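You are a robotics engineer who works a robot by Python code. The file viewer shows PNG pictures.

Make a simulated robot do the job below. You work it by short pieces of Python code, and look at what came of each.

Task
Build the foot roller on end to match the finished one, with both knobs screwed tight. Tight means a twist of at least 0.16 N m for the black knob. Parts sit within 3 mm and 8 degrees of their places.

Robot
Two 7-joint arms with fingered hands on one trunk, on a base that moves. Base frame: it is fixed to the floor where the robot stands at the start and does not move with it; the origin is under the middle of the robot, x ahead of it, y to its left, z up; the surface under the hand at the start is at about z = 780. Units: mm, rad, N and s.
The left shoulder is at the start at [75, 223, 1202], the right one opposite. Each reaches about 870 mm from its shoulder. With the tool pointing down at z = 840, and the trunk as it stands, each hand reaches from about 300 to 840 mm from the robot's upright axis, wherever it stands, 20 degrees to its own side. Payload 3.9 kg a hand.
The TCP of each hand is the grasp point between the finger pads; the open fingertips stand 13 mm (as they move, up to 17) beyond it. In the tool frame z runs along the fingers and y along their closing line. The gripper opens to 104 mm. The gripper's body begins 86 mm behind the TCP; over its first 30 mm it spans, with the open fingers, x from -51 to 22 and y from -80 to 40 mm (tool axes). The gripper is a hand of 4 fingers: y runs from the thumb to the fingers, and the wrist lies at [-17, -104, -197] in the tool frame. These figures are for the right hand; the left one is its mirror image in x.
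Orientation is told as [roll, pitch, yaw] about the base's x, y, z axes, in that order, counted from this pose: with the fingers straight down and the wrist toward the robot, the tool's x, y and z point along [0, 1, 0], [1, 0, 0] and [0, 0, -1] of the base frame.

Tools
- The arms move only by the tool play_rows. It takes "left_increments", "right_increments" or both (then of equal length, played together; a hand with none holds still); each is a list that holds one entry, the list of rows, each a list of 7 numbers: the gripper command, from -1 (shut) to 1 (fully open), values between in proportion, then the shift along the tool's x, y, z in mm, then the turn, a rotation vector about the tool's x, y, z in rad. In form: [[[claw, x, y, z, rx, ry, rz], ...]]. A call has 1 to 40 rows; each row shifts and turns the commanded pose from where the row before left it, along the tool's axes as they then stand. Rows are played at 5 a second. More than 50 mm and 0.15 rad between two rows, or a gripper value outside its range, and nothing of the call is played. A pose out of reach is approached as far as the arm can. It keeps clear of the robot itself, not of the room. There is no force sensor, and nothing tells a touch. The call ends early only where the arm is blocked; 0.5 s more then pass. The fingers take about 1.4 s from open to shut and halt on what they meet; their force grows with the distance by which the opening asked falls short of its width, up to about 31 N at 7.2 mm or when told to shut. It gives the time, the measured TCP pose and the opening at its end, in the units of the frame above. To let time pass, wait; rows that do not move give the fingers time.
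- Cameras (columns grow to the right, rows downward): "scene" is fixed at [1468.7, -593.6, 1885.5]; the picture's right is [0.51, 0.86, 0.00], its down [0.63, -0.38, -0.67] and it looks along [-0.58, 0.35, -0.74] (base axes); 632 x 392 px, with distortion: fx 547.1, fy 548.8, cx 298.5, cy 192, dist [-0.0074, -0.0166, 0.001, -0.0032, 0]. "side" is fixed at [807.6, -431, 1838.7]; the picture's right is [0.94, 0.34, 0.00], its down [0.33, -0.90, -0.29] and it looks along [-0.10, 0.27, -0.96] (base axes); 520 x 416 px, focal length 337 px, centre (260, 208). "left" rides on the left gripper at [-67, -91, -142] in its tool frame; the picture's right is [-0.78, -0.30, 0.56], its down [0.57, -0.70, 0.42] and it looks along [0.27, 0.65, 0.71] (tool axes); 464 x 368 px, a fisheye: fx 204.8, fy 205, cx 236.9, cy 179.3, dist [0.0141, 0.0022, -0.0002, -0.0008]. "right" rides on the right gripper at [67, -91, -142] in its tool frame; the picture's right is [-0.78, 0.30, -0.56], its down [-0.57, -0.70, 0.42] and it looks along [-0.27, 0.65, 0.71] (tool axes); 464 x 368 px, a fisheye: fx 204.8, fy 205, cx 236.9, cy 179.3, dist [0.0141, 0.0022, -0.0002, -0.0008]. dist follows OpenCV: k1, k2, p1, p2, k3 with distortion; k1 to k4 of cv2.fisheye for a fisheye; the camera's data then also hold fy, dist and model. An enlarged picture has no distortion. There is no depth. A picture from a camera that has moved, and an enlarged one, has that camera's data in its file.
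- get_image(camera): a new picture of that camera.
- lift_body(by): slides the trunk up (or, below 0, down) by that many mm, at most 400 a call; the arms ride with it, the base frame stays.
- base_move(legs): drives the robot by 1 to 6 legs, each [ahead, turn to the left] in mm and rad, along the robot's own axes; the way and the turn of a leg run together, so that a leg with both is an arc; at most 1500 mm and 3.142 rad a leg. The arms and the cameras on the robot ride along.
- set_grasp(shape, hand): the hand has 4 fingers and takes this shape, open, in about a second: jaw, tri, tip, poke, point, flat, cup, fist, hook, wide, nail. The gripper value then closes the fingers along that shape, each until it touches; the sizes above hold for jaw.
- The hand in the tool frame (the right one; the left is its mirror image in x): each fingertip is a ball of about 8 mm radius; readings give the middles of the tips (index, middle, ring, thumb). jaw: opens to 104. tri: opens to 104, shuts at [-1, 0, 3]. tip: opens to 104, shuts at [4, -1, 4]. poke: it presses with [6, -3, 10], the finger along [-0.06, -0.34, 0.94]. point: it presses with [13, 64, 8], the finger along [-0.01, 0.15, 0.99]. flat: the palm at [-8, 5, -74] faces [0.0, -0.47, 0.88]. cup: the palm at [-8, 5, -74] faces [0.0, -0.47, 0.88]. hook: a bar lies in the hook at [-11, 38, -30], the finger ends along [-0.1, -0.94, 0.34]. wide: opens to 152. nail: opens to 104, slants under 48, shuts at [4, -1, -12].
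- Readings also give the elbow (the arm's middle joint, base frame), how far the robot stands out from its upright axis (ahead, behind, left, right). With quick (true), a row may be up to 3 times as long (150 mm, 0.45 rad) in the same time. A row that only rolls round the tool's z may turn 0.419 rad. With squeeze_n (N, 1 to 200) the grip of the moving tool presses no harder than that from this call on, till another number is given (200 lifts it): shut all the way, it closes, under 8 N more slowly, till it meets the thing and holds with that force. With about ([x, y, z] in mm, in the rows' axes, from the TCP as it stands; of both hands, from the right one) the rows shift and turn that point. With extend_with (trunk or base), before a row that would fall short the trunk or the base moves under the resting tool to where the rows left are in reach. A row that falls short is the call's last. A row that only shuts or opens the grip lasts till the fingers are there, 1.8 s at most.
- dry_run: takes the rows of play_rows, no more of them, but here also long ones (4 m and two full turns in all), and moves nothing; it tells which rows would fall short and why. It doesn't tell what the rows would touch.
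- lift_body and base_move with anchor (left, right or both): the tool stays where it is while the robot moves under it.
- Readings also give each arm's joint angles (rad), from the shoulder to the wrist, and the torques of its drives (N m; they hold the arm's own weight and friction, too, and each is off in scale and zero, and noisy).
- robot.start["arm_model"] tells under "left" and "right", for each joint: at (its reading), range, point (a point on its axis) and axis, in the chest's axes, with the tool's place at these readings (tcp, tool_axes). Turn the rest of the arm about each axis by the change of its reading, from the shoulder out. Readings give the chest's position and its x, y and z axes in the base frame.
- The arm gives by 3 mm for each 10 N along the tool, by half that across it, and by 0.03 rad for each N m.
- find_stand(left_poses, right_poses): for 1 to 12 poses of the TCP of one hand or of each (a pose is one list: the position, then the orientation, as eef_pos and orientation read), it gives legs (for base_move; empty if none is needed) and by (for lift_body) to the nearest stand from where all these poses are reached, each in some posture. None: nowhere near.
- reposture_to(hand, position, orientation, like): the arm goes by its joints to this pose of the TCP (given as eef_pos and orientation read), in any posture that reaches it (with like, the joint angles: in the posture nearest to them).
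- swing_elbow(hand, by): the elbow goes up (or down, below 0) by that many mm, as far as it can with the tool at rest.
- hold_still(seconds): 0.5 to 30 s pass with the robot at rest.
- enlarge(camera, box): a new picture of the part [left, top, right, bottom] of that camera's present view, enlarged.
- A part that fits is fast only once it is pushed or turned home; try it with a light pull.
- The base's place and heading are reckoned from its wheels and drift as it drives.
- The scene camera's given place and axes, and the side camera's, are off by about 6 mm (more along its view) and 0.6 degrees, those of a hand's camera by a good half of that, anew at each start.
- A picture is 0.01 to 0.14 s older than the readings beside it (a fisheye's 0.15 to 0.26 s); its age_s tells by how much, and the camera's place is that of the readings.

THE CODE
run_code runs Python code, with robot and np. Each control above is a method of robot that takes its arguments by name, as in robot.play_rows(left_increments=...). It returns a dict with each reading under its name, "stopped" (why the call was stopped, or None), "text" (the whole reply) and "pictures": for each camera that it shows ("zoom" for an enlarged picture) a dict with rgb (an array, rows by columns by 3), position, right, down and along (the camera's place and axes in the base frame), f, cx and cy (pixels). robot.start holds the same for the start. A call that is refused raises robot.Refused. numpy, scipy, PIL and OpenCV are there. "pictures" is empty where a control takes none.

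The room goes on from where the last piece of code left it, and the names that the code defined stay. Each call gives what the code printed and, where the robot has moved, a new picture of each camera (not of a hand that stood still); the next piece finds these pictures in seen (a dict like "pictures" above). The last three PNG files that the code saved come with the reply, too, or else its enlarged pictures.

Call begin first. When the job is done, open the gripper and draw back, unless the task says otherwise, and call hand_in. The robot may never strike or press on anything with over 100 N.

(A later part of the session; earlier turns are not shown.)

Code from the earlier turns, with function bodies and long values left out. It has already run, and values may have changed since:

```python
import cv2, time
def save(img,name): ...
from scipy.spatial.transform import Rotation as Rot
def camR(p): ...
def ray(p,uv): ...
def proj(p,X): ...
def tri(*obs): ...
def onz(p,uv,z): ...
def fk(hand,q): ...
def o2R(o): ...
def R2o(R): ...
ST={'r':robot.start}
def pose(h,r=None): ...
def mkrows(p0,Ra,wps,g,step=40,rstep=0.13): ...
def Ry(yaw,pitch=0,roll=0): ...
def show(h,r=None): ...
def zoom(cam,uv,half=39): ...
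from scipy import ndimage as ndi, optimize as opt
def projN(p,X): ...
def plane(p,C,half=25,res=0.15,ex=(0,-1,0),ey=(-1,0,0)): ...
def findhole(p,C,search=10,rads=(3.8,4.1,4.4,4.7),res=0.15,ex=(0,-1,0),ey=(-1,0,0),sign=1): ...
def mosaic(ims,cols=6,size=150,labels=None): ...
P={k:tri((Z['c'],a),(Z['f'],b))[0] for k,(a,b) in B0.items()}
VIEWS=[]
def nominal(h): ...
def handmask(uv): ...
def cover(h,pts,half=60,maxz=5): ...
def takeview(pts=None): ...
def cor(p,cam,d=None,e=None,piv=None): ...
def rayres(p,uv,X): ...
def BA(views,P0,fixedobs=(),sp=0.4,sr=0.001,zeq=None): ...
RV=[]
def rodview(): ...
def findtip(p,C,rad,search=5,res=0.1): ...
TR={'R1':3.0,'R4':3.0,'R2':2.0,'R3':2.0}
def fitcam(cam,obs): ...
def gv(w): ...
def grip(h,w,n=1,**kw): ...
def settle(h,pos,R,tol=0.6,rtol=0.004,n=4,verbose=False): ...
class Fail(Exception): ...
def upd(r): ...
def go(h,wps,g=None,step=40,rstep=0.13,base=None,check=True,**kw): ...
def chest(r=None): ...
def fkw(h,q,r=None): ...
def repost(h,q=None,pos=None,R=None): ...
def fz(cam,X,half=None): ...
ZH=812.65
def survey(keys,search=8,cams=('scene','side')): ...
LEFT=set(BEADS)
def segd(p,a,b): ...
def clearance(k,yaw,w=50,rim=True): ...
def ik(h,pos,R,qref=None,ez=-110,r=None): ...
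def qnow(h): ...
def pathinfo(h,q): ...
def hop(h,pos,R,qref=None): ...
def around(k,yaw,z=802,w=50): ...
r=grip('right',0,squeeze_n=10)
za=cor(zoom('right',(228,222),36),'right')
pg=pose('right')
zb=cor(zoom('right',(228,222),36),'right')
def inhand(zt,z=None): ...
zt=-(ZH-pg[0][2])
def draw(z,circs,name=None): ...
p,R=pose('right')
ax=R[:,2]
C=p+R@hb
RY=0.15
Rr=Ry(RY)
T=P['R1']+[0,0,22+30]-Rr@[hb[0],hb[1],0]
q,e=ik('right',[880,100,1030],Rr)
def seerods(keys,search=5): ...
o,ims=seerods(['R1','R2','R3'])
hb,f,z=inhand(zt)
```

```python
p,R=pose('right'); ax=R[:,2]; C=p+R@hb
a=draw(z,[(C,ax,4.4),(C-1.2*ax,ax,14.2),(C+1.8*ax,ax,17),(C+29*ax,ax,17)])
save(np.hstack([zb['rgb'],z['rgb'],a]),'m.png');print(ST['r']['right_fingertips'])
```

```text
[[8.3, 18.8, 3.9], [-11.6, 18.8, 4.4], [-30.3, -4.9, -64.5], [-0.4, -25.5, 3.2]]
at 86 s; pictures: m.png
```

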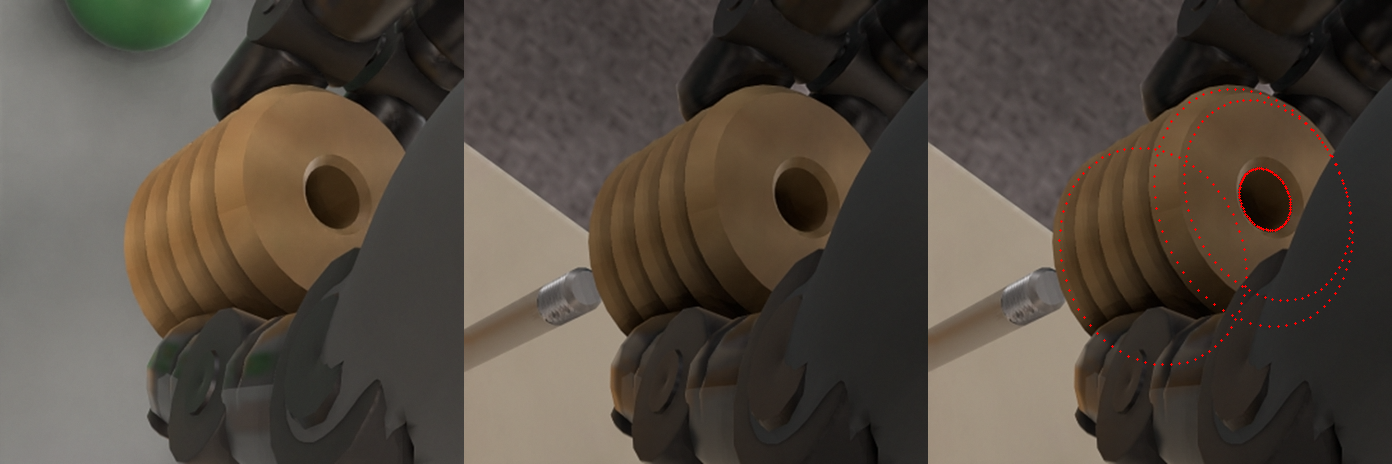

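```python
ts=[];Rs=[]
for V in VIEWS+RV[1:]:
    p,R=V['pose']; zz=cor(V['zs'][0][0],'right'); ts.append(R.T@(zz['position']-p)); Rs.append(R.T@camR(zz).T)
print(np.array(ts).std(0)); MT=np.median(ts,0); MR=Rot.from_matrix(Rs).mean().as_matrix(); print(MT)
def toolpose(z):
    R=camR(z).T@MR.T; return z['position']-R@MT,R
def intool(z):
    q=dict(z);q['position']=MT.copy();q['right'],q['down'],q['along']=MR.T;return q
def inhand(zt,z=None):
    if z is None: z=cor(zoom('right',(228,222),36),'right')
    f=findhole(intool(z),[-1,-1,zt],search=7,rads=(4.4,),res=0.1,ex=(1,0,0),ey=(0,1,0))
    return f['X'],f,z
for zz in (za,zb,z): print(inhand(zt,zz)[0],toolpose(zz)[0])
print(pose('right')[0]); r=upd(robot.hold_still(seconds=0.5)); show('right')
```

```text
[0.71 0.8  0.58]
[  67.54  -91.98 -143.31]
[ -0.9   -1.9  -10.35] [ 816.44 -190.26  802.91]
[ -0.6   -1.9  -10.35] [ 818.11 -188.76  901.57]
[ -1.4   -1.7  -10.35] [ 885.41  166.84 1008.01]
[ 885.8  168.  1007.9]
right t 86.8 pos [885.8, 168.0, 1008.0] ori [0.007, -0.004, 0.154] w 26.7 elbow [519.8, -87.2, 1127.2] q [0.972, 0.709, -0.799, 1.515, 0.709, -1.286, 0.81] chestz 1222.3
at 87 s; pictures: scene, side
```

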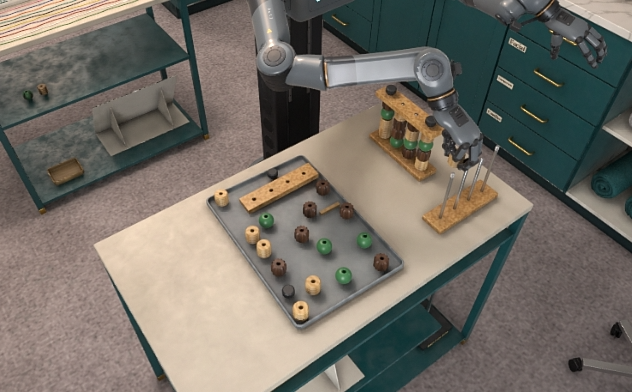

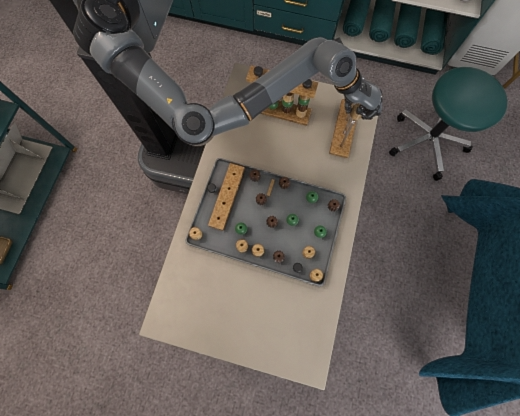

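```python
def locate(keys,search=5,vis=None):
    q=cor(nominal('right'),'right');obs=[]
    for k in keys:
        z=cor(zoom('right',proj(q,P[k]),36),'right'); f=findtip(z,P[k],TR[k],search=search)
        if vis is not None: vis.append(f['vis'])
        if f['score']>0.045: obs.append((k,z,f['uv']))
        else: print('no tip',k,f['score'])
    if not obs: raise Fail('no tips')
    pc,Rc=toolpose(obs[0][1]); pr,Rr_=pose('right')
    p0=(pc+pr)/2; R=Rot.from_matrix([Rc,Rr_]).mean().as_matrix()
    def f(x):
        Rx=Rot.from_rotvec(x[3:]*1e-3).as_matrix()@R
        out=[x/[3,3,0.45,1,1,2]]
        for k,z,uv in obs: out.append(rayres(intool(z),uv,Rx.T@(P[k]-p0-x[:3]))[0]/0.2)
        return np.concatenate(out)
    s=opt.least_squares(f,np.zeros(6))
    return p0+s.x[:3],Rot.from_rotvec(s.x[3:]*1e-3).as_matrix()@R,s.x,np.abs(s.fun[6:]).max()*0.2
def rel(h,dw,Rt=None,step=10,extra=0,**kw):
    p,R=pose(h); return go(h,[(p+np.array(dw,float),R if Rt is None else Rt)],step=step,**kw)
BH=33.0
def beaderr(rod,hb,keys,vis=None):
    p,R,x,res=locate(keys,vis=vis)
    bot=p+R@[hb[0],hb[1],hb[2]-1.2+BH]; e=P[rod]-bot
    print('beaderr',e,'loc',x[:3],'res %.2f'%res,'tilt',R2o(R)[:2]*1000); return e
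hb=inhand(zt)[0]
e=beaderr('R1',hb,['R2','R3'])
rel('right',[e[0],e[1],e[2]+5],Rr,step=10)
e=beaderr('R1',hb,['R2','R3'])
```

```text
beaderr [  1.61   1.62 -30.45] loc [ 0.21 -0.46  0.11] res 0.11 tilt [ 6.08 -3.38]
beaderr [-0.26  1.   -5.3 ] loc [ 1.14 -0.47  0.35] res 0.24 tilt [-0.05  2.15]
at 88 s; pictures: scene, right, side, 218_zoom.png, 221_zoom.png, 222_zoom.png
```

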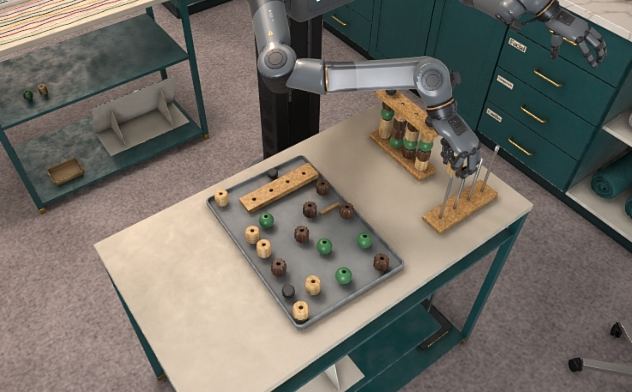

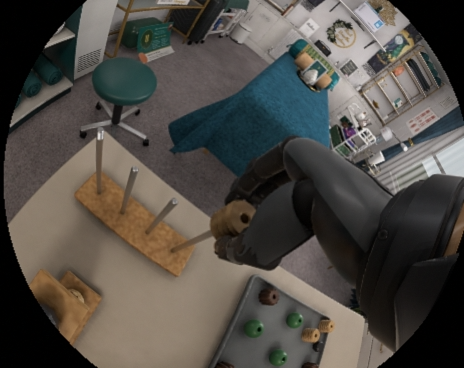

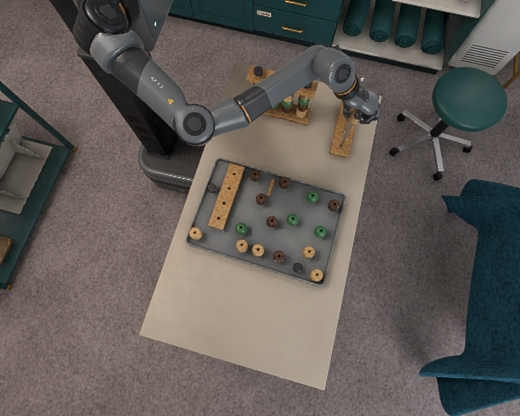

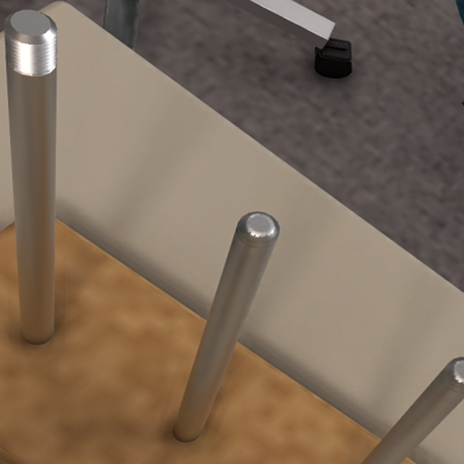

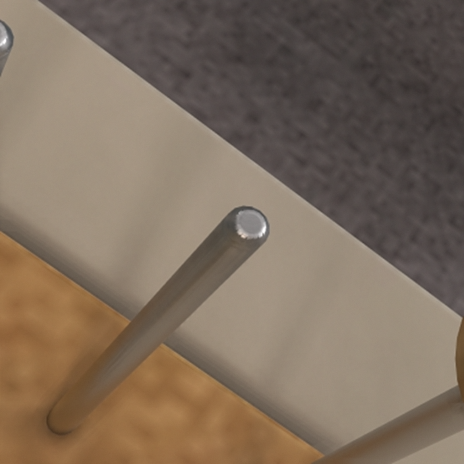

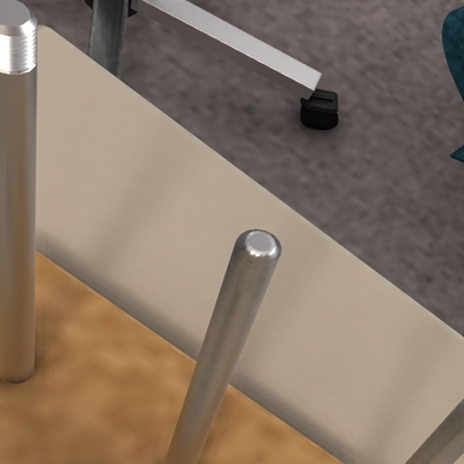

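```python
p,R=pose('right')
go('right',[(p+[e[0],e[1],-3],R),(p+[e[0],e[1],-11.5],R)],step=3)
h2,f,z=inhand(zt);print(h2,hb,f['score'])
e=beaderr('R1',h2,['R2','R3'])
zs=fz('scene',P['R1'])
save(np.hstack([z['rgb'][:389],zs['rgb']]),'m.png');show('right')
```

```text
[ -0.8   -1.4  -10.35] [ -1.4   -1.7  -10.35] 0.28648602726448363
beaderr [ 0.32 -1.11  7.4 ] loc [0.12 0.31 0.19] res 0.17 tilt [-0.26  2.64]
right t 89.4 pos [886.1, 168.6, 970.2] ori [0.0, 0.003, 0.155] w 26.1 elbow [515.4, -83.6, 1116.5] q [0.934, 0.677, -0.833, 1.473, 0.661, -1.227, 0.817] chestz 1222.3
at 89 s; pictures: scene, right, side, m.png
```

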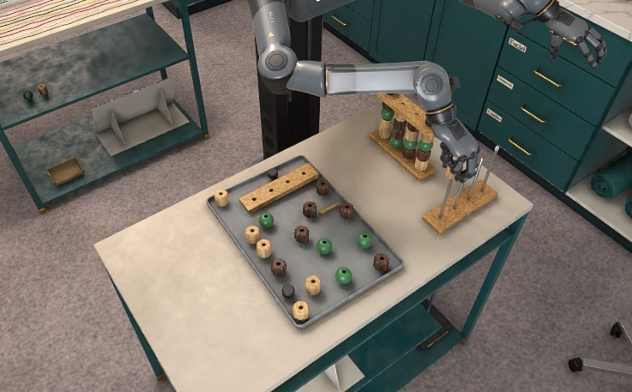

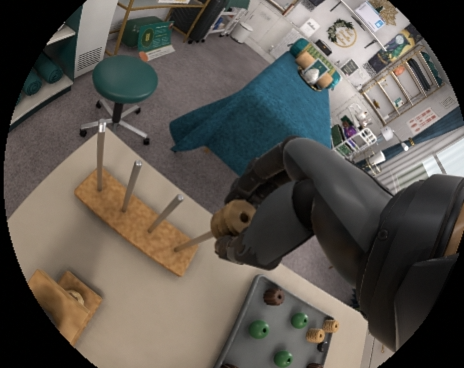

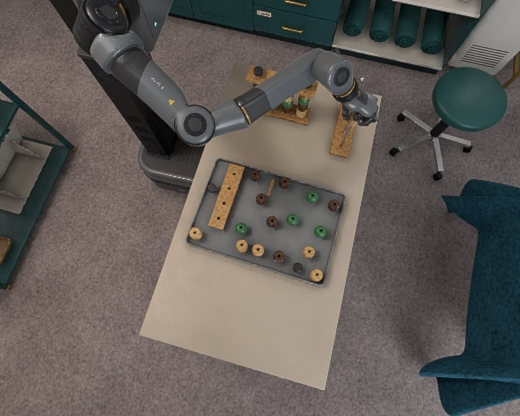

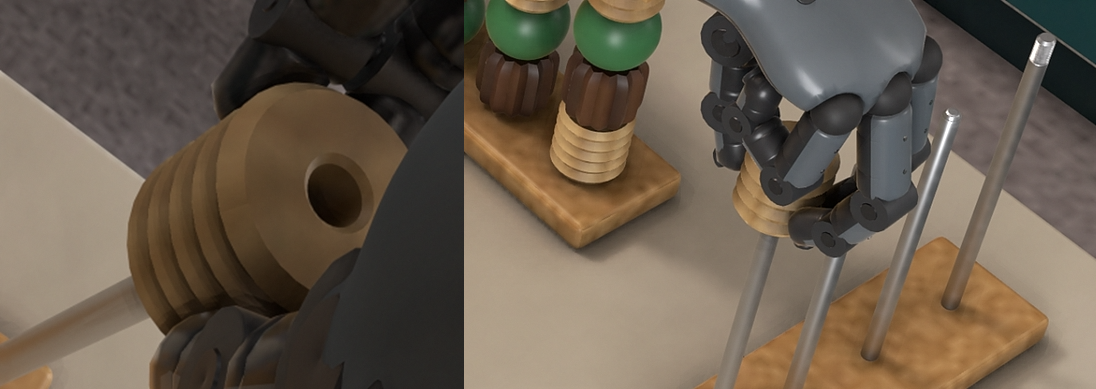

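```python
p,R=pose('right')
go('right',[(p+[0.2,-0.6,-42],R)],step=7)
z1=cor(zoom('right',(228,222),36),'right');show('right')
grip('right',50,n=2)
p,R=pose('right');go('right',[(p+[0,0,85],R)],step=20)
zs=fz('scene',P['R2']+[0,0,-70],70)
save(np.hstack([z1['rgb'][:389],zs['rgb']]),'m.png');print(locate(['R2','R3'])[2:])
LEFT.discard('L4')
```

```text
right t 91.2 pos [887.3, 168.9, 927.8] ori [0.0, 0.003, 0.155] w 25.5 elbow [508.6, -78.1, 1096.1] q [0.885, 0.646, -0.862, 1.422, 0.611, -1.15, 0.826] chestz 1222.3
(array([-2.16,  0.02, -0.39, -0.2 ,  0.01,  0.24]), np.float64(0.24454320723780387))
at 94 s; pictures: scene, right, side, m.png
```

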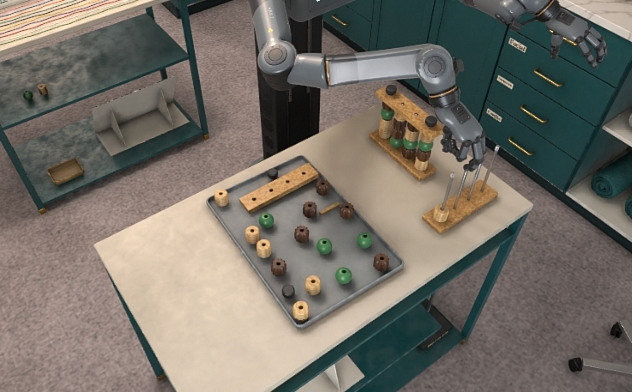

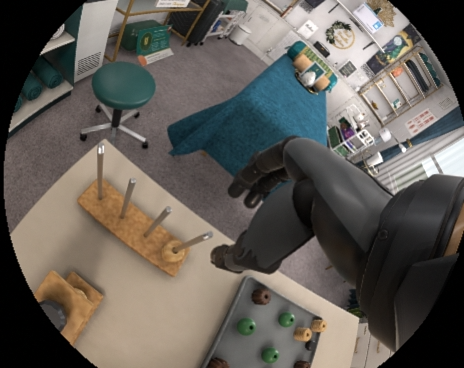

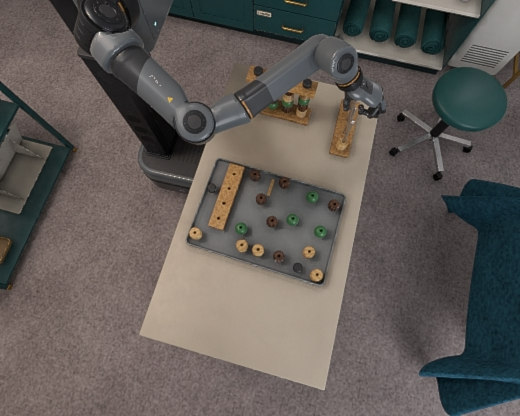

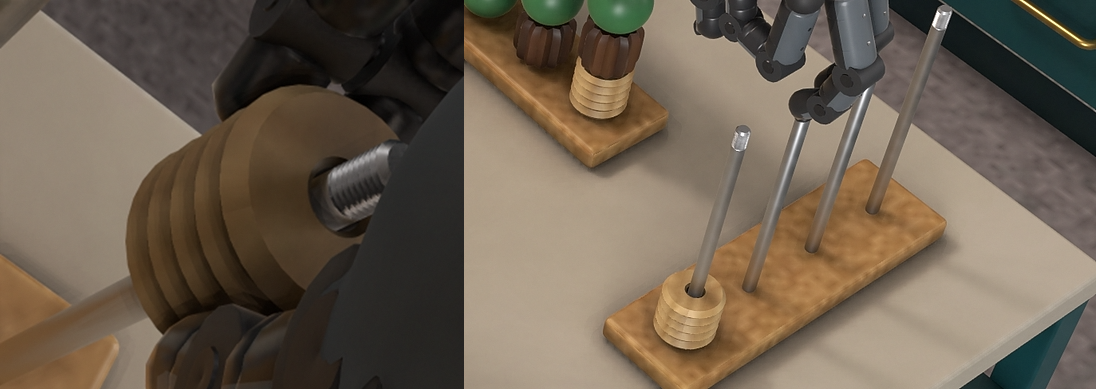

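```python
RODS=['R1','R2','R3','R4']; RODREF={k:P[k].copy() for k in RODS}
def rods(search=6,keys=RODS,vis=None):
    obs=[]
    for cam in('scene','side'):
        z=fz(cam,np.mean([P[k] for k in RODS],0),56 if cam=='scene' else 46)
        for k in keys:
            f=findtip(z,P[k],TR[k],search=search)
            if vis is not None: vis.append(f['vis'])
            if f['score']>0.028: obs.append((cam,k,f['X']))
    c=np.mean([RODREF[k] for k in RODS],0)
    def mp(x,k): return c+Rot.from_rotvec([0,0,x[2]/100]).apply(RODREF[k]-c)+[x[0],x[1],0]
    s=opt.least_squares(lambda x:np.concatenate([(mp(x,k)-X)[:2] for _,k,X in obs]),np.zeros(3),loss='cauchy',f_scale=0.5)
    rr=np.linalg.norm(s.fun.reshape(-1,2),axis=1)
    print('rods shift',s.x,'res',rr.round(1))
    if (rr<0.9).sum()<4: raise Fail('rods unsure')
    for k in RODS: P[k]=mp(s.x,k)
VIA=np.array([880,100,1030.]); QROD=np.array([0.95,0.8,-0.75,1.6,0.8,-1.29,0.75])
HELD={}
def bestyaw(k,rim=True,lo=-1.3,hi=0.6,w=50):
    nat=np.arctan2(P[k][1]-13,P[k][0]-257)
    ys=np.arange(lo,hi+0.01,0.05); sc=[min(clearance(k,y,w,rim)[0],8)-2*abs(y-nat) for y in ys]
    y=ys[int(np.argmax(sc))]; print(k,'yaw',round(y,2),clearance(k,y,w,rim)); return y
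def pick(k,yaw=None,z=802,w=50,sq=10):
    p,R=pose('right')
    if p[1]>110: go('right',[([p[0],p[1],max(p[2],1010)],R),(VIA,Rr)])
    if yaw is None: yaw=bestyaw(k,w=w)
    T,R=around(k,yaw,z,w)
    try: rods()
    except Fail as ex: print(ex)
    r=grip('right',0,squeeze_n=sq)
    za=cor(zoom('right',(228,222),36),'right')
    zt=-(ZH-(pose('right')[0][2]+toolpose(za)[0][2])/2)
    h0,f0,_=inhand(zt,za)
    p,R=pose('right');go('right',[(p+[0,0,8],R),(p+[0,0,16],R),(p+[0,0,100],R)],step=30)
    h1,f1,zb=inhand(zt)
    print('hole',h0,round(f0['score'],2),h1,round(f1['score'],2),'w',ST['r']['right_gripper_width'],ST['r']['right_fingertips'])
    HELD.update(k=k,zt=zt,z0=za,z1=zb,h=h1); LEFT.discard(k)
    return za,zb
def tipcentre():
    t=np.array(ST['r']['right_fingertips'])[[0,1,3],:2]
    return np.linalg.solve(2*(t[1:]-t[0]),(t[1:]**2).sum(1)-(t[0]**2).sum())
NB={'R1':['R2','R3'],'R2':['R3','R4'],'R3':['R4'],'R4':[]}
def beaderr(rod,hb,keys,off=None):
    if keys: p,R,x,res=locate(keys); HELD['off']=x[:3]
    else:
        z=cor(zoom('right',(228,222),36),'right'); pc,Rc=toolpose(z); pr,R=pose('right'); p=(pc+pr)/2+0.5*HELD['off']; x=0.5*HELD['off'];res=0
    bot=p+R@[hb[0],hb[1],hb[2]-1.2+BH]; e=P[rod]-bot
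    print('beaderr',e,'loc',x[:3],'res %.2f'%res,'tilt',R2o(R)[:2]*1000); return e
def align(rod,dh=(0,0)):
    hop('right',VIA,Rr,QROD)
    hb=HELD['h']; up=hb[2]-1.2+BH
    T=P[rod]+[0,0,up+45]-Rr@[hb[0]+dh[0],hb[1]+dh[1],0]
    go('right',[([T[0],T[1],1030],Rr),(T,Rr)],step=40)
    hb,f,z=inhand(HELD['zt']); print('hole',hb,round(f['score'],2),'tips centre',tipcentre())
    if np.linalg.norm(hb-HELD['h'])>2 or f['score']<0.15: raise Fail('bead moved in hand')
    HELD['h']=hb; HELD['z2']=z; hb=hb+[dh[0],dh[1],0]
    e=beaderr(rod,hb,[rod]+NB[rod][:1])
    rel('right',[e[0],e[1],e[2]+6],Rr,step=14)
    for i in range(3):
        e=beaderr(rod,hb,NB[rod])
        if np.hypot(e[0],e[1])<1.1: break
        rel('right',[0.8*e[0],0.8*e[1],max(-1,e[2]+4)])
    else: e=beaderr(rod,hb,NB[rod])
    HELD['e']=e;HELD['dh']=np.array([dh[0],dh[1],0]); return e
LOW={'R1':928,'R2':936,'R3':926,'R4':928}
def insert(rod,low=None):
    e=HELD['e']; p,R=pose('right')
    if np.hypot(e[0],e[1])>1.6: raise Fail('not aligned')
    c=np.array([0.5*e[0],0.5*e[1],0])
    go('right',[(p+c+[0,0,e[2]+2],R),(p+c+[0,0,e[2]-7],R)],step=3)
    h2,f,z=inhand(HELD['zt']); HELD['z3']=z
    print('hole',h2,round(f['score'],2)); e=beaderr(rod,h2+HELD['dh'],NB[rod])
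    if np.linalg.norm(h2-HELD['h'])>2.0 or e[2]<4.5: raise Fail('not entered?')
    p,R=pose('right')
    go('right',[([p[0]+0.5*e[0],p[1]+0.5*e[1],low or LOW[rod]],R)],step=7)
    z1=cor(zoom('right',(228,222),36),'right');HELD['z4']=z1
    grip('right',50,n=2)
    p,R=pose('right');go('right',[([p[0],p[1],1012],R)],step=20)
    zs=fz('scene',P['R2']+[0,25,-70],70)
    save(np.hstack([cv2.resize(HELD[a]['rgb'],(260,260),interpolation=cv2.INTER_AREA) for a in('z2','z4')]+[cv2.resize(zs['rgb'],(422,260),interpolation=cv2.INTER_AREA)]),'m.png')
za,zb=pick('L5');align('R1');save(np.hstack([za['rgb'],HELD['z2']['rgb']]),'m.png')
```

```text
L5 yaw -0.25 (np.float64(9.42016493009637), 'L6')
right t 101.0 pos [891.4, -216.6, 803.0] ori [-0.006, 0.008, -0.251] w 50.3 elbow [445.8, -140.0, 1061.8] q [0.571, 0.764, -0.389, 0.904, 0.651, -0.796, 0.417] chestz 1221.1
rods shift [-0.11 -0.05 -0.14] res [0.2 0.6 0.1 0.3 0.3 0.5 0.1]
hole [ -2.4    1.2  -11.07] 0.21 [ -2.6    0.6  -11.07] 0.27 w 27.3 [[9.1, 20.9, 3.9], [-11.4, 21.5, 3.2], [-29.5, -5.0, -63.8], [-0.3, -22.7, 2.5]]
hole [ -2.6    0.7  -11.07] 0.3 tips centre [-1.76  0.43]
beaderr [ -0.87   0.46 -43.97] loc [0.67 2.08 0.01] res 0.04 tilt [1.8  1.12]
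beaderr [-0.87  0.51 -7.86] loc [4.1  0.56 0.61] res 0.33 tilt [1.32 1.67]
at 107 s; pictures: scene, right, side, m.png
```

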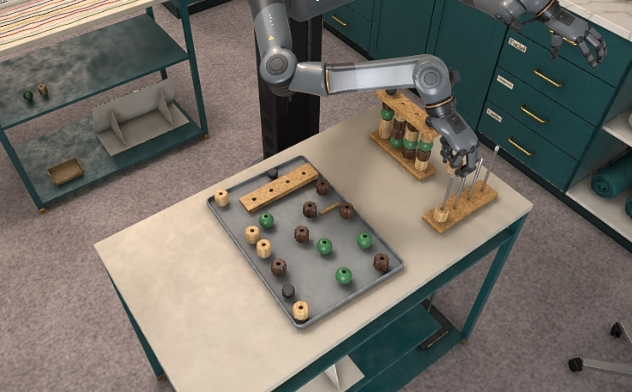

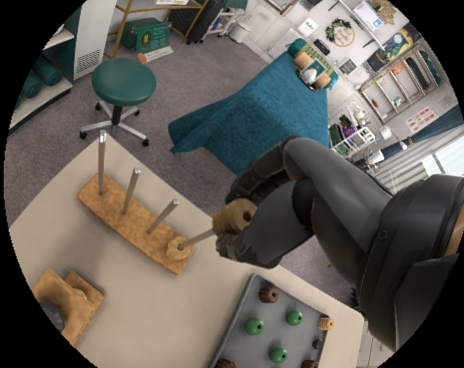

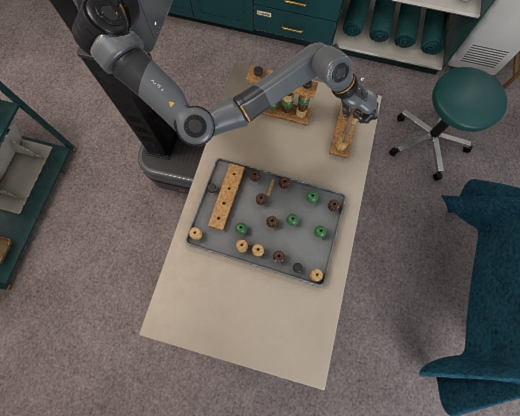

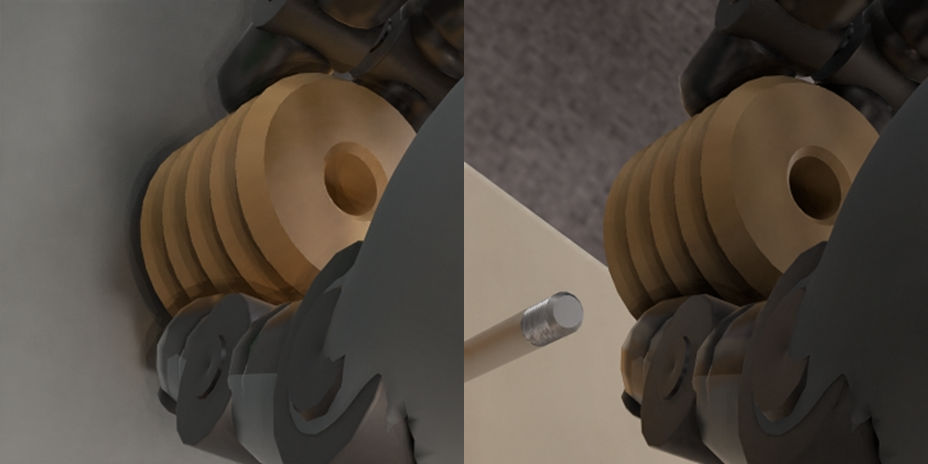

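```python
def still(t=0.7): return upd(robot.hold_still(seconds=t))
print(pose('right')[0]);still(1.0);print(pose('right')[0])
e=beaderr('R1',HELD['h'],NB['R1'])
still(1.0);print(pose('right')[0])
e=beaderr('R1',HELD['h'],NB['R1'])
```

```text
[881.7 168.7 984.5]
[881.6 169.  984.6]
beaderr [ 2.43  1.   -7.54] loc [ 0.91 -0.22  0.2 ] res 0.19 tilt [0.99 1.82]
[881.6 169.  984.6]
beaderr [ 2.37  1.07 -7.48] loc [ 0.98 -0.28  0.14] res 0.13 tilt [0.94 1.85]
at 109 s; pictures: scene, side, 276_zoom.png, 278_zoom.png, 279_zoom.png
```

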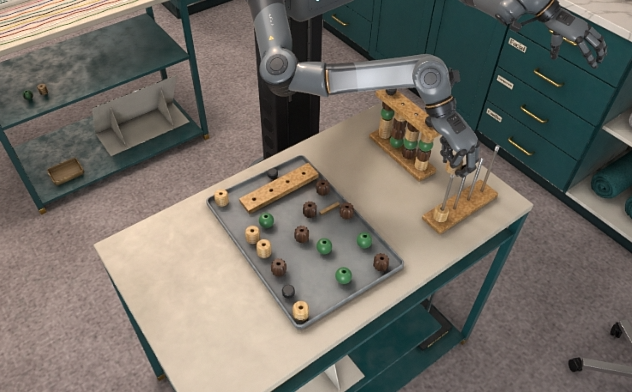

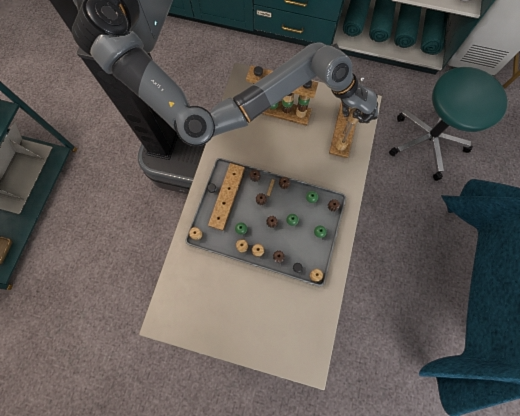

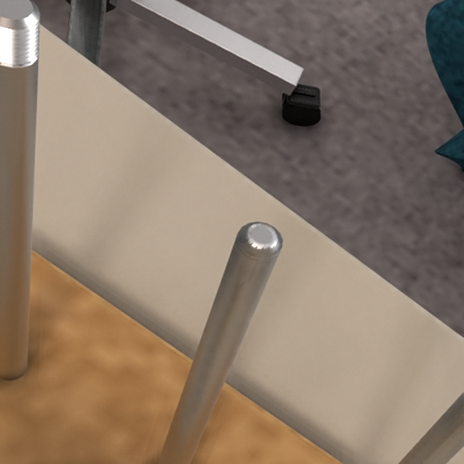

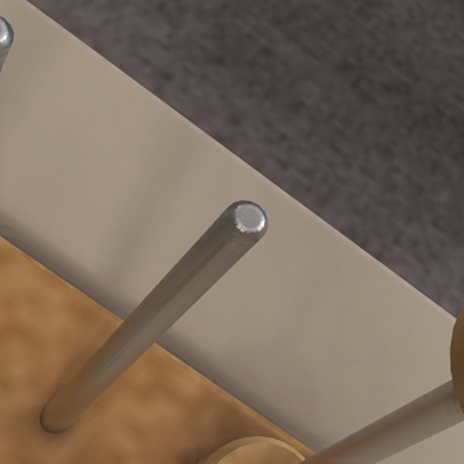

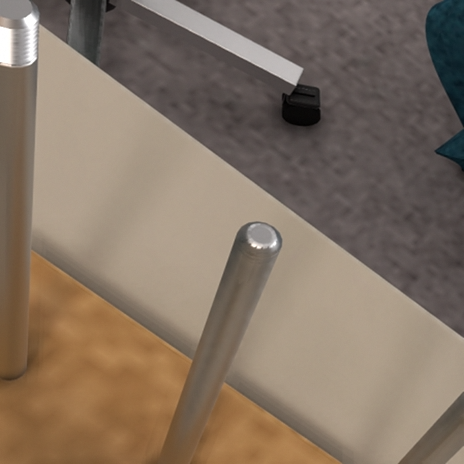

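```python
_be=beaderr
def beaderr(rod,hb,keys,off=None):
    still(0.8); return _be(rod,hb,keys)
def fine(rod,hb,n=4):
    for i in range(n):
        e=beaderr(rod,hb,NB[rod])
        if np.hypot(e[0],e[1])<1.0 or i==n-1: break
        rel('right',[0.8*e[0],0.8*e[1],max(-1,e[2]+4)])
    HELD['e']=e; return e
def align(rod,dh=(0,0)):
    hop('right',VIA,Rr,QROD)
    hb=HELD['h']; up=hb[2]-1.2+BH
    T=P[rod]+[0,0,up+45]-Rr@[hb[0]+dh[0],hb[1]+dh[1],0]
    still(0.5)
    go('right',[([T[0],T[1],1030],Rr),(T,Rr)],step=40)
    hb,f,z=inhand(HELD['zt']); print('hole',hb,round(f['score'],2),'tips centre',tipcentre())
    if np.linalg.norm(hb-HELD['h'])>2 or f['score']<0.15: raise Fail('bead moved in hand')
    HELD['h']=hb; HELD['z2']=z; HELD['dh']=np.array([dh[0],dh[1],0]); hb=hb+HELD['dh']
    e=beaderr(rod,hb,[rod]+NB[rod][:1])
    rel('right',[e[0],e[1],e[2]+7],Rr,step=14)
    return fine(rod,hb)
fine('R1',HELD['h']);insert('R1')
```

```text
beaderr [ 2.35  1.06 -7.48] loc [ 0.99 -0.27  0.14] res 0.13 tilt [0.95 1.82]
beaderr [-0.11 -0.71 -7.18] loc [0.18 0.56 0.12] res 0.11 tilt [1.65 1.65]
hole [ -2.1   -0.9  -11.07] 0.29
beaderr [ 1.14 -0.69  7.82] loc [-0.49 -0.53  0.1 ] res 0.08 tilt [0.43 1.42]
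at 118 s; pictures: scene, right, side, m.png
```

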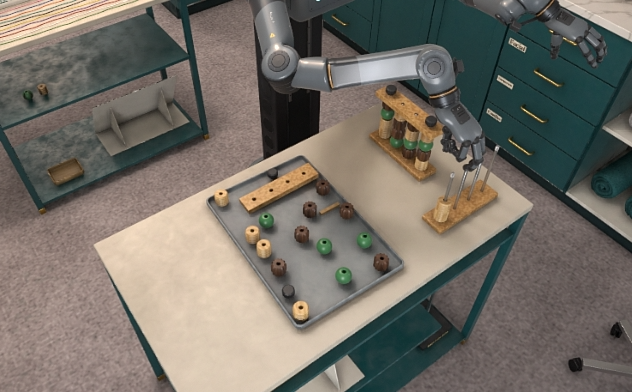

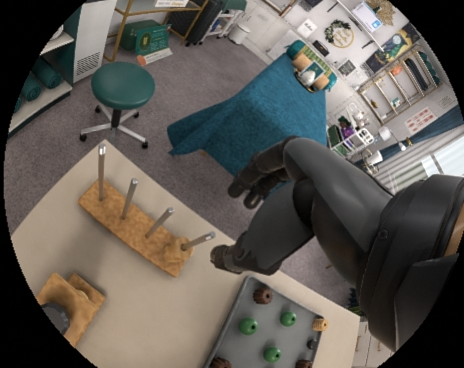

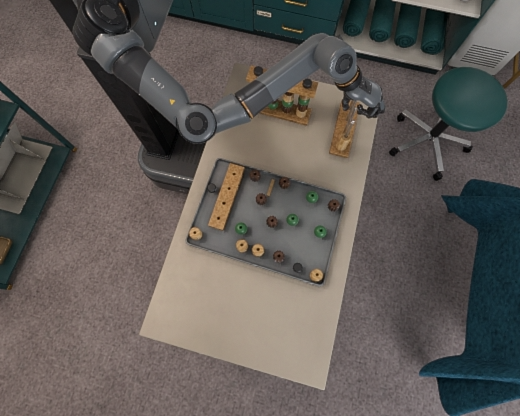

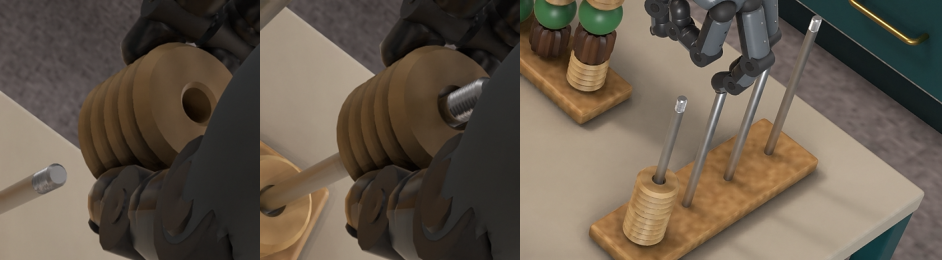

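```python
def around(k,yaw,z=802,w=50):
    R=Ry(yaw); b=P[k]; T=np.array([b[0],b[1],z])-R@[-1.2,-1.0,0]
    if abs(ST['r']['right_gripper_width']-w)>3: grip('right',w)
    hop('right',T+[0,0,85],R);still(0.5)
    go('right',[(T+[0,0,35],R)],step=25);still(0.5);p=pose('right')[0];print('above',T+[0,0,35]-p)
    go('right',[(T+[0,0,28],R),(T,R)],step=10);still(0.5)
    for i in range(2):
        e=T-pose('right')[0]
        if np.linalg.norm(e)<1.4: break
        rel('right',0.8*e);still(0.5)
    print('at bead',T-pose('right')[0],'q',qnow('right'));return T,R
za,zb=pick('G2',z=801,w=54)
save(np.hstack([za['rgb'],zb['rgb']]),'m.png');print(tipcentre())
```

```text
G2 yaw -0.25 (np.float64(12.14617078032461), 'D4')
above [-0.15  0.62 -1.5 ]
at bead [-0.15  1.12  0.4 ] q [ 0.21  0.78 -0.32  1.49  0.38 -0.98  0.75]
rods shift [-0.03  0.05 -0.09] res [0.2 0.7 0.1 0.2 0.1 0.4 0.1]
hole [ -1.4   -2.1  -12.41] 0.22 [ -1.4   -2.5  -12.41] 0.25 w 27.7 [[8.6, 20.1, 3.7], [-10.6, 21.2, 3.2], [-29.7, -4.2, -63.6], [0.6, -26.3, 3.9]]
[-2.29 -1.91]
at 130 s; pictures: scene, right, side, m.png
```

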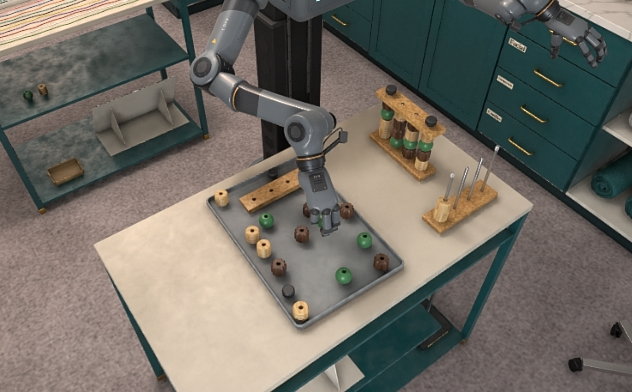

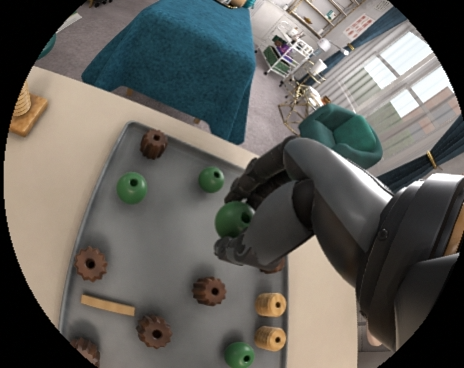

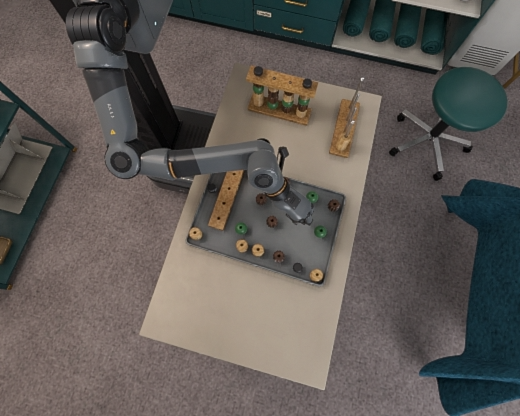

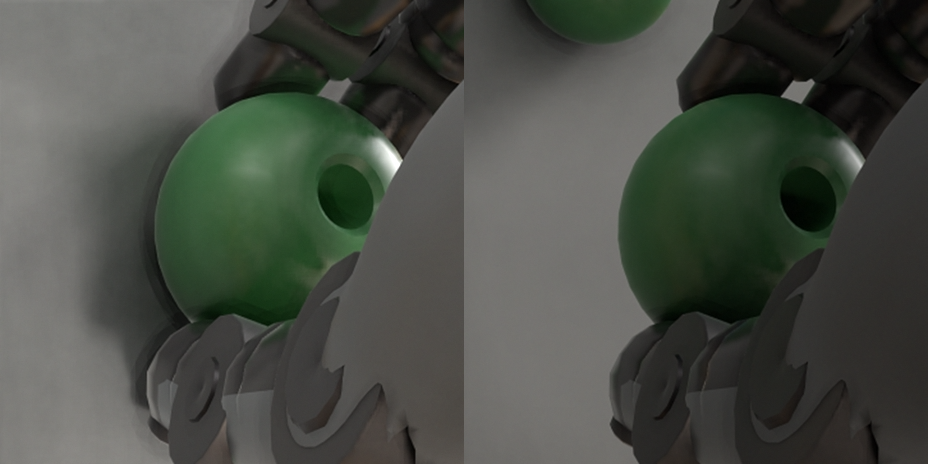

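```python
def over(z,h,kind):
    zt_=intool(z);ax=np.array([0,0,1.])
    if kind=='G':
        cs=[(h+ax*(15.3+17.2*np.sin(t)),ax,19*np.cos(t)) for t in np.radians([-50,-30,-10,10,30,50])]
    else: cs=[(h-1.2*ax,ax,14.2),(h+1.8*ax,ax,17.3),(h+29*ax,ax,17.3)]
    return draw(zt_,[(h,ax,4.4)]+cs)
save(over(zb,HELD['h'],'G'),'o.png')
align('R2');insert('R2')
```

```text
hole [ -1.9   -1.9  -12.41] 0.29 tips centre [-1.76 -1.52]
beaderr [  0.11   1.18 -45.76] loc [ 0.38 -0.84  0.19] res 0.22 tilt [ 1.73 -0.44]
beaderr [ 0.8  -0.42 -5.89] loc [0.25 0.26 0.  ] res 0.04 tilt [-5.85  6.31]
hole [ -1.6   -1.9  -12.41] 0.29
beaderr [0.52 0.34 6.52] loc [-0.77 -0.18  0.43] res 0.19 tilt [-6.14  7.03]
at 142 s; pictures: scene, right, side, o.png, m.png
```

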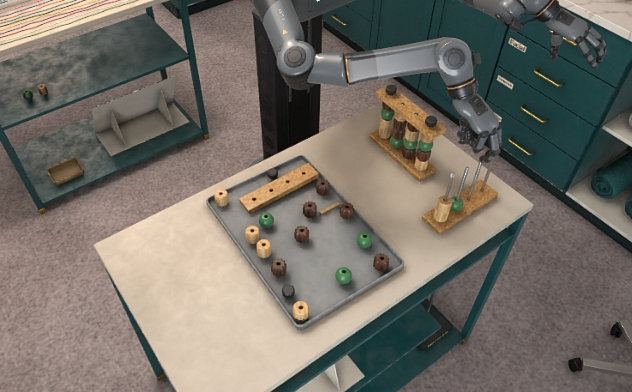

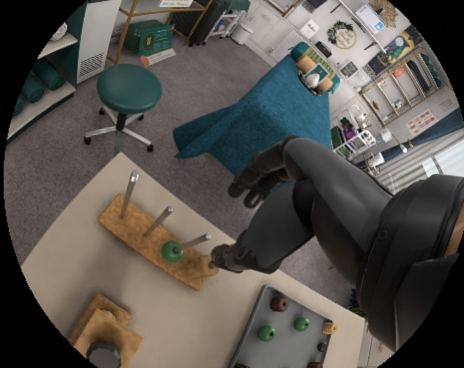

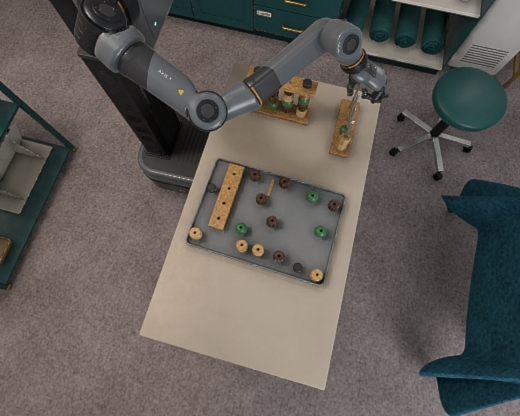

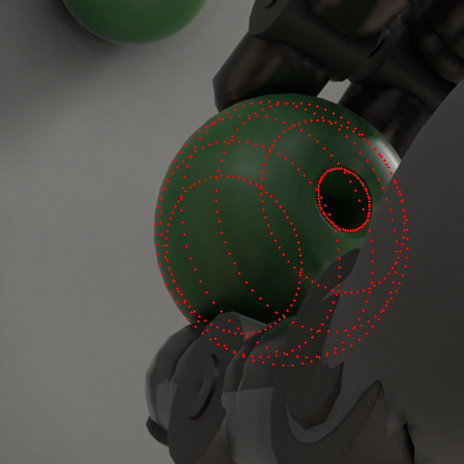

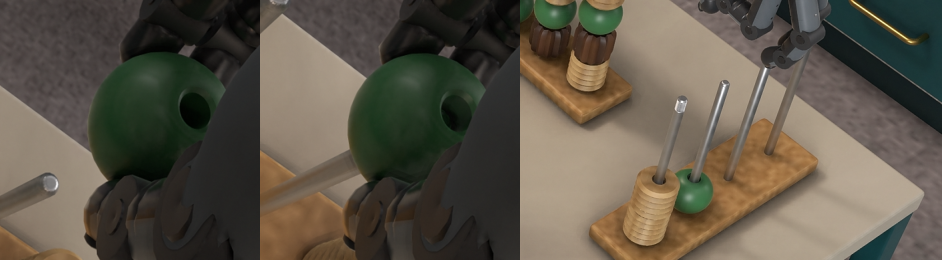

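```python
za,zb=pick('D4',z=802,w=52)
save(np.hstack([za['rgb'],over(zb,HELD['h'],'D')]),'o.png');print(tipcentre())
```

```text
D4 yaw -0.35 (np.float64(14.272259397162038), 'D2')
above [ 0.4  -1.69 -1.8 ]
at bead [-0.4   0.81  1.  ] q [-0.01  0.79 -0.19  1.68  0.32 -1.02  0.82]
rods shift [-0.15  0.02 -0.03] res [0.2 0.5 0.3 0.3 0.3 0.5 0.1]
hole [  0.1   -1.2  -11.51] 0.28 [ -0.4   -1.2  -11.51] 0.3 w 27.8 [[9.2, 20.5, 3.6], [-10.2, 20.0, 3.8], [-29.8, -4.7, -63.0], [-1.0, -24.8, 3.4]]
[ 0.05 -1.24]
at 154 s; pictures: scene, right, side, o.png
```

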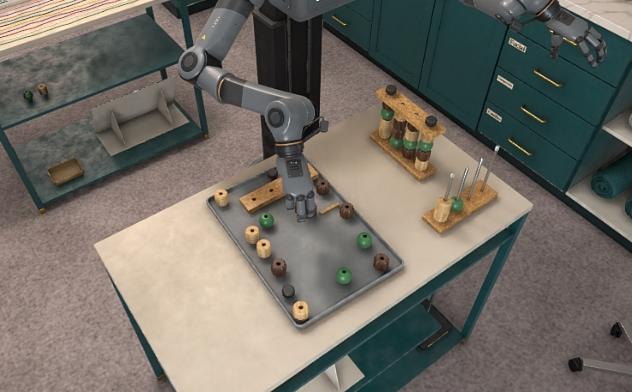

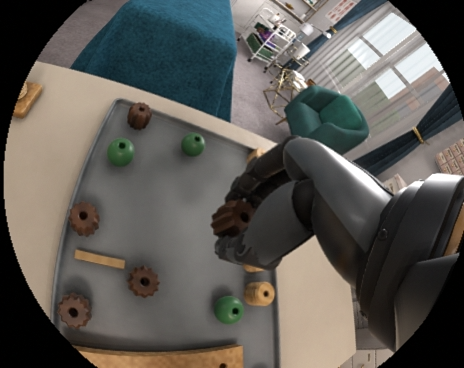

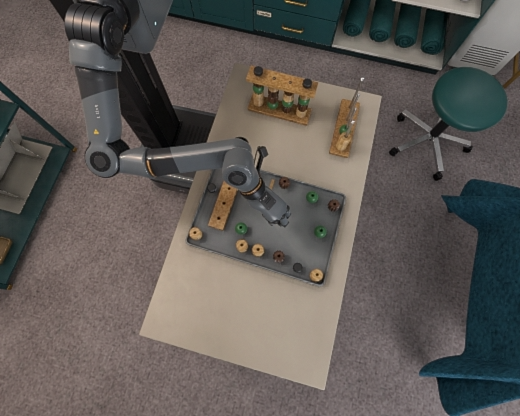

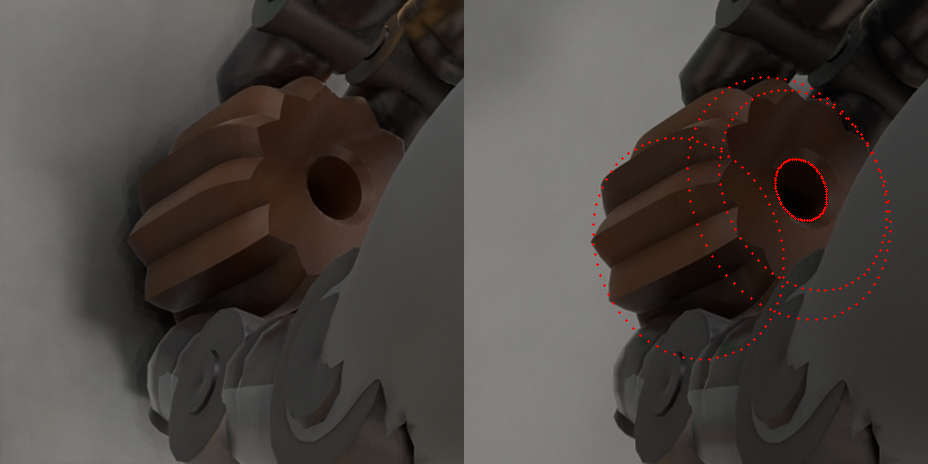

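```python
align('R3');insert('R3')
za,zb=pick('L3',z=803,w=50)
save(np.hstack([za['rgb'],over(zb,HELD['h'],'L')]),'o.png');print(tipcentre())
```

```text
hole [ -0.4   -1.2  -11.51] 0.35 tips centre [ 0.05 -1.24]
beaderr [  1.44   1.11 -44.45] loc [-0.18 -0.39  0.07] res 0.08 tilt [ 1.94 -4.32]
beaderr [-2.11 -0.6  -6.73] loc [-0.75  0.46 -0.01] res 0.00 tilt [-6.04  1.98]
beaderr [ 0.4  -0.55 -5.62] loc [-0.99 -0.45 -0.01] res 0.01 tilt [-6.66  1.95]
hole [ -0.3   -1.2  -11.51] 0.35
beaderr [ 0.12 -0.61  5.82] loc [-0.37  0.02 -0.01] res 0.00 tilt [-6.8   2.53]
L3 yaw -0.65 (np.float64(3.7124597150470304), 'rim')
above [-2.34 -2.48  1.5 ]
at bead [0.26 2.02 1.1 ] q [-0.02  0.79 -0.06  1.54  0.27 -1.06  0.94]
rods shift [-0.17  0.07 -0.08] res [0.2 0.5 0.3 0.3 0.3 0.5 0.2]
hole [ -0.1  -2.6 -10.3] 0.21 [ -0.4  -1.  -10.3] 0.28 w 25.9 [[8.8, 19.8, 4.1], [-10.9, 19.4, 4.1], [-30.7, -5.4, -64.3], [-1.0, -24.4, 2.6]]
[-0.63 -1.3 ]
at 181 s; pictures: scene, right, side, m.png, o.png
```

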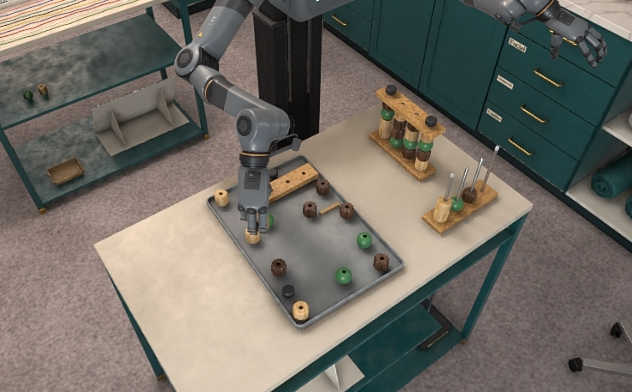

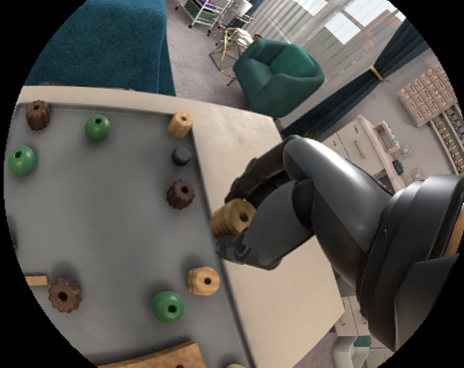

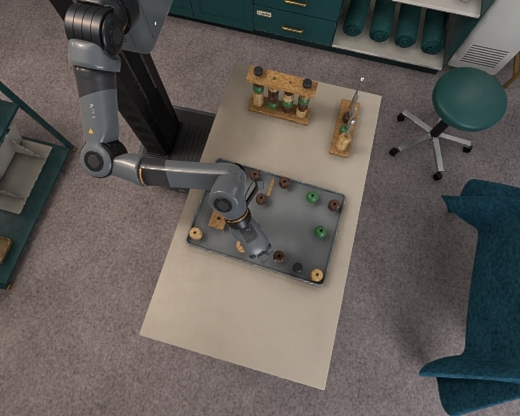

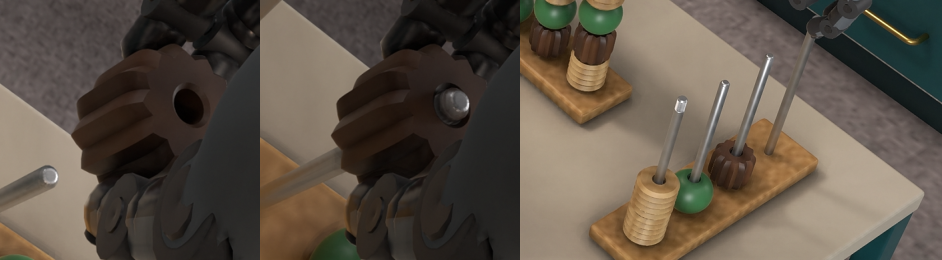

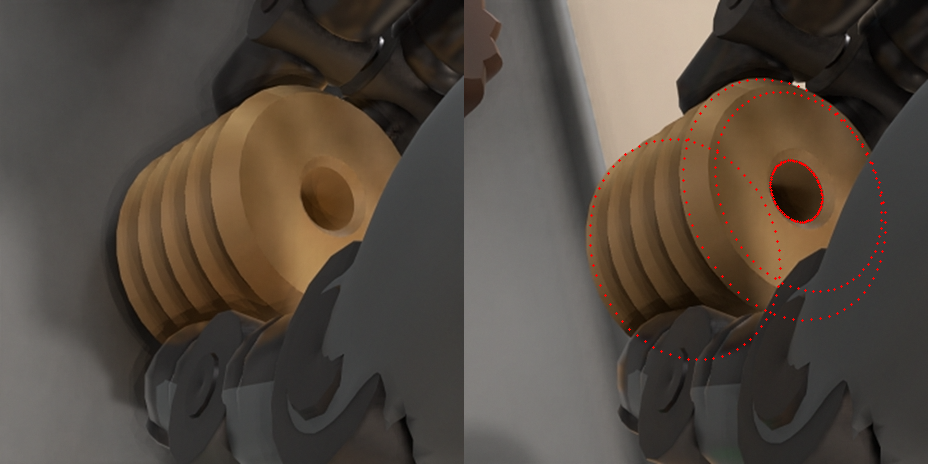

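```python
align('R4');show('right');insert('R4')
za,zb=pick('G4',z=801,w=54)
save(np.hstack([za['rgb'],over(zb,HELD['h'],'G')]),'o.png');print(tipcentre())
```

```text
hole [  0.2  -1.1 -10.3] 0.3 tips centre [ 1.39 -1.44]
beaderr [  2.71   0.41 -44.29] loc [-0.24 -0.52  0.  ] res 0.00 tilt [-2.17  0.68]
beaderr [-0.85 -1.15 -7.69] loc [-0.12 -0.26  0.  ] res 0.00 tilt [4. 7.]
beaderr [ 0.37 -0.06 -7.45] loc [-0.12 -0.26  0.  ] res 0.00 tilt [4. 7.]
right t 189.7 pos [875.4, 322.6, 984.9] ori [0.004, 0.007, 0.153] w 26.0 elbow [538.1, 38.9, 1121.7] q [1.124, 0.305, -0.899, 1.187, 0.548, -1.299, 0.934] chestz 1221.7
hole [ -0.2  -1.1 -10.3] 0.29
beaderr [-0.71  1.67  9.24] loc [-0.12 -0.26  0.  ] res 0.00 tilt [4. 7.]
G4 yaw -0.75 (np.float64(8.513761582999837), 'rim')
above [-0.25  2.69 -3.8 ]
at bead [-0.95 -0.11 -0.2 ] q [ 0.72  0.71 -0.78  0.9   0.41 -1.03  1.33]
rods shift [-0.08  0.13 -0.03] res [0.3 0.5 0.2 0.1 0.2 0.5 0.2]
hole [ -2.4   -1.9  -11.85] 0.29 [ -2.8   -1.4  -11.85] 0.29 w 30.2 [[8.5, 20.9, 3.4], [-11.3, 21.2, 4.4], [-29.8, -5.1, -63.0], [0.4, -26.4, 2.3]]
[-1.74 -1.69]
at 209 s; pictures: scene, right, side, m.png, o.png
```

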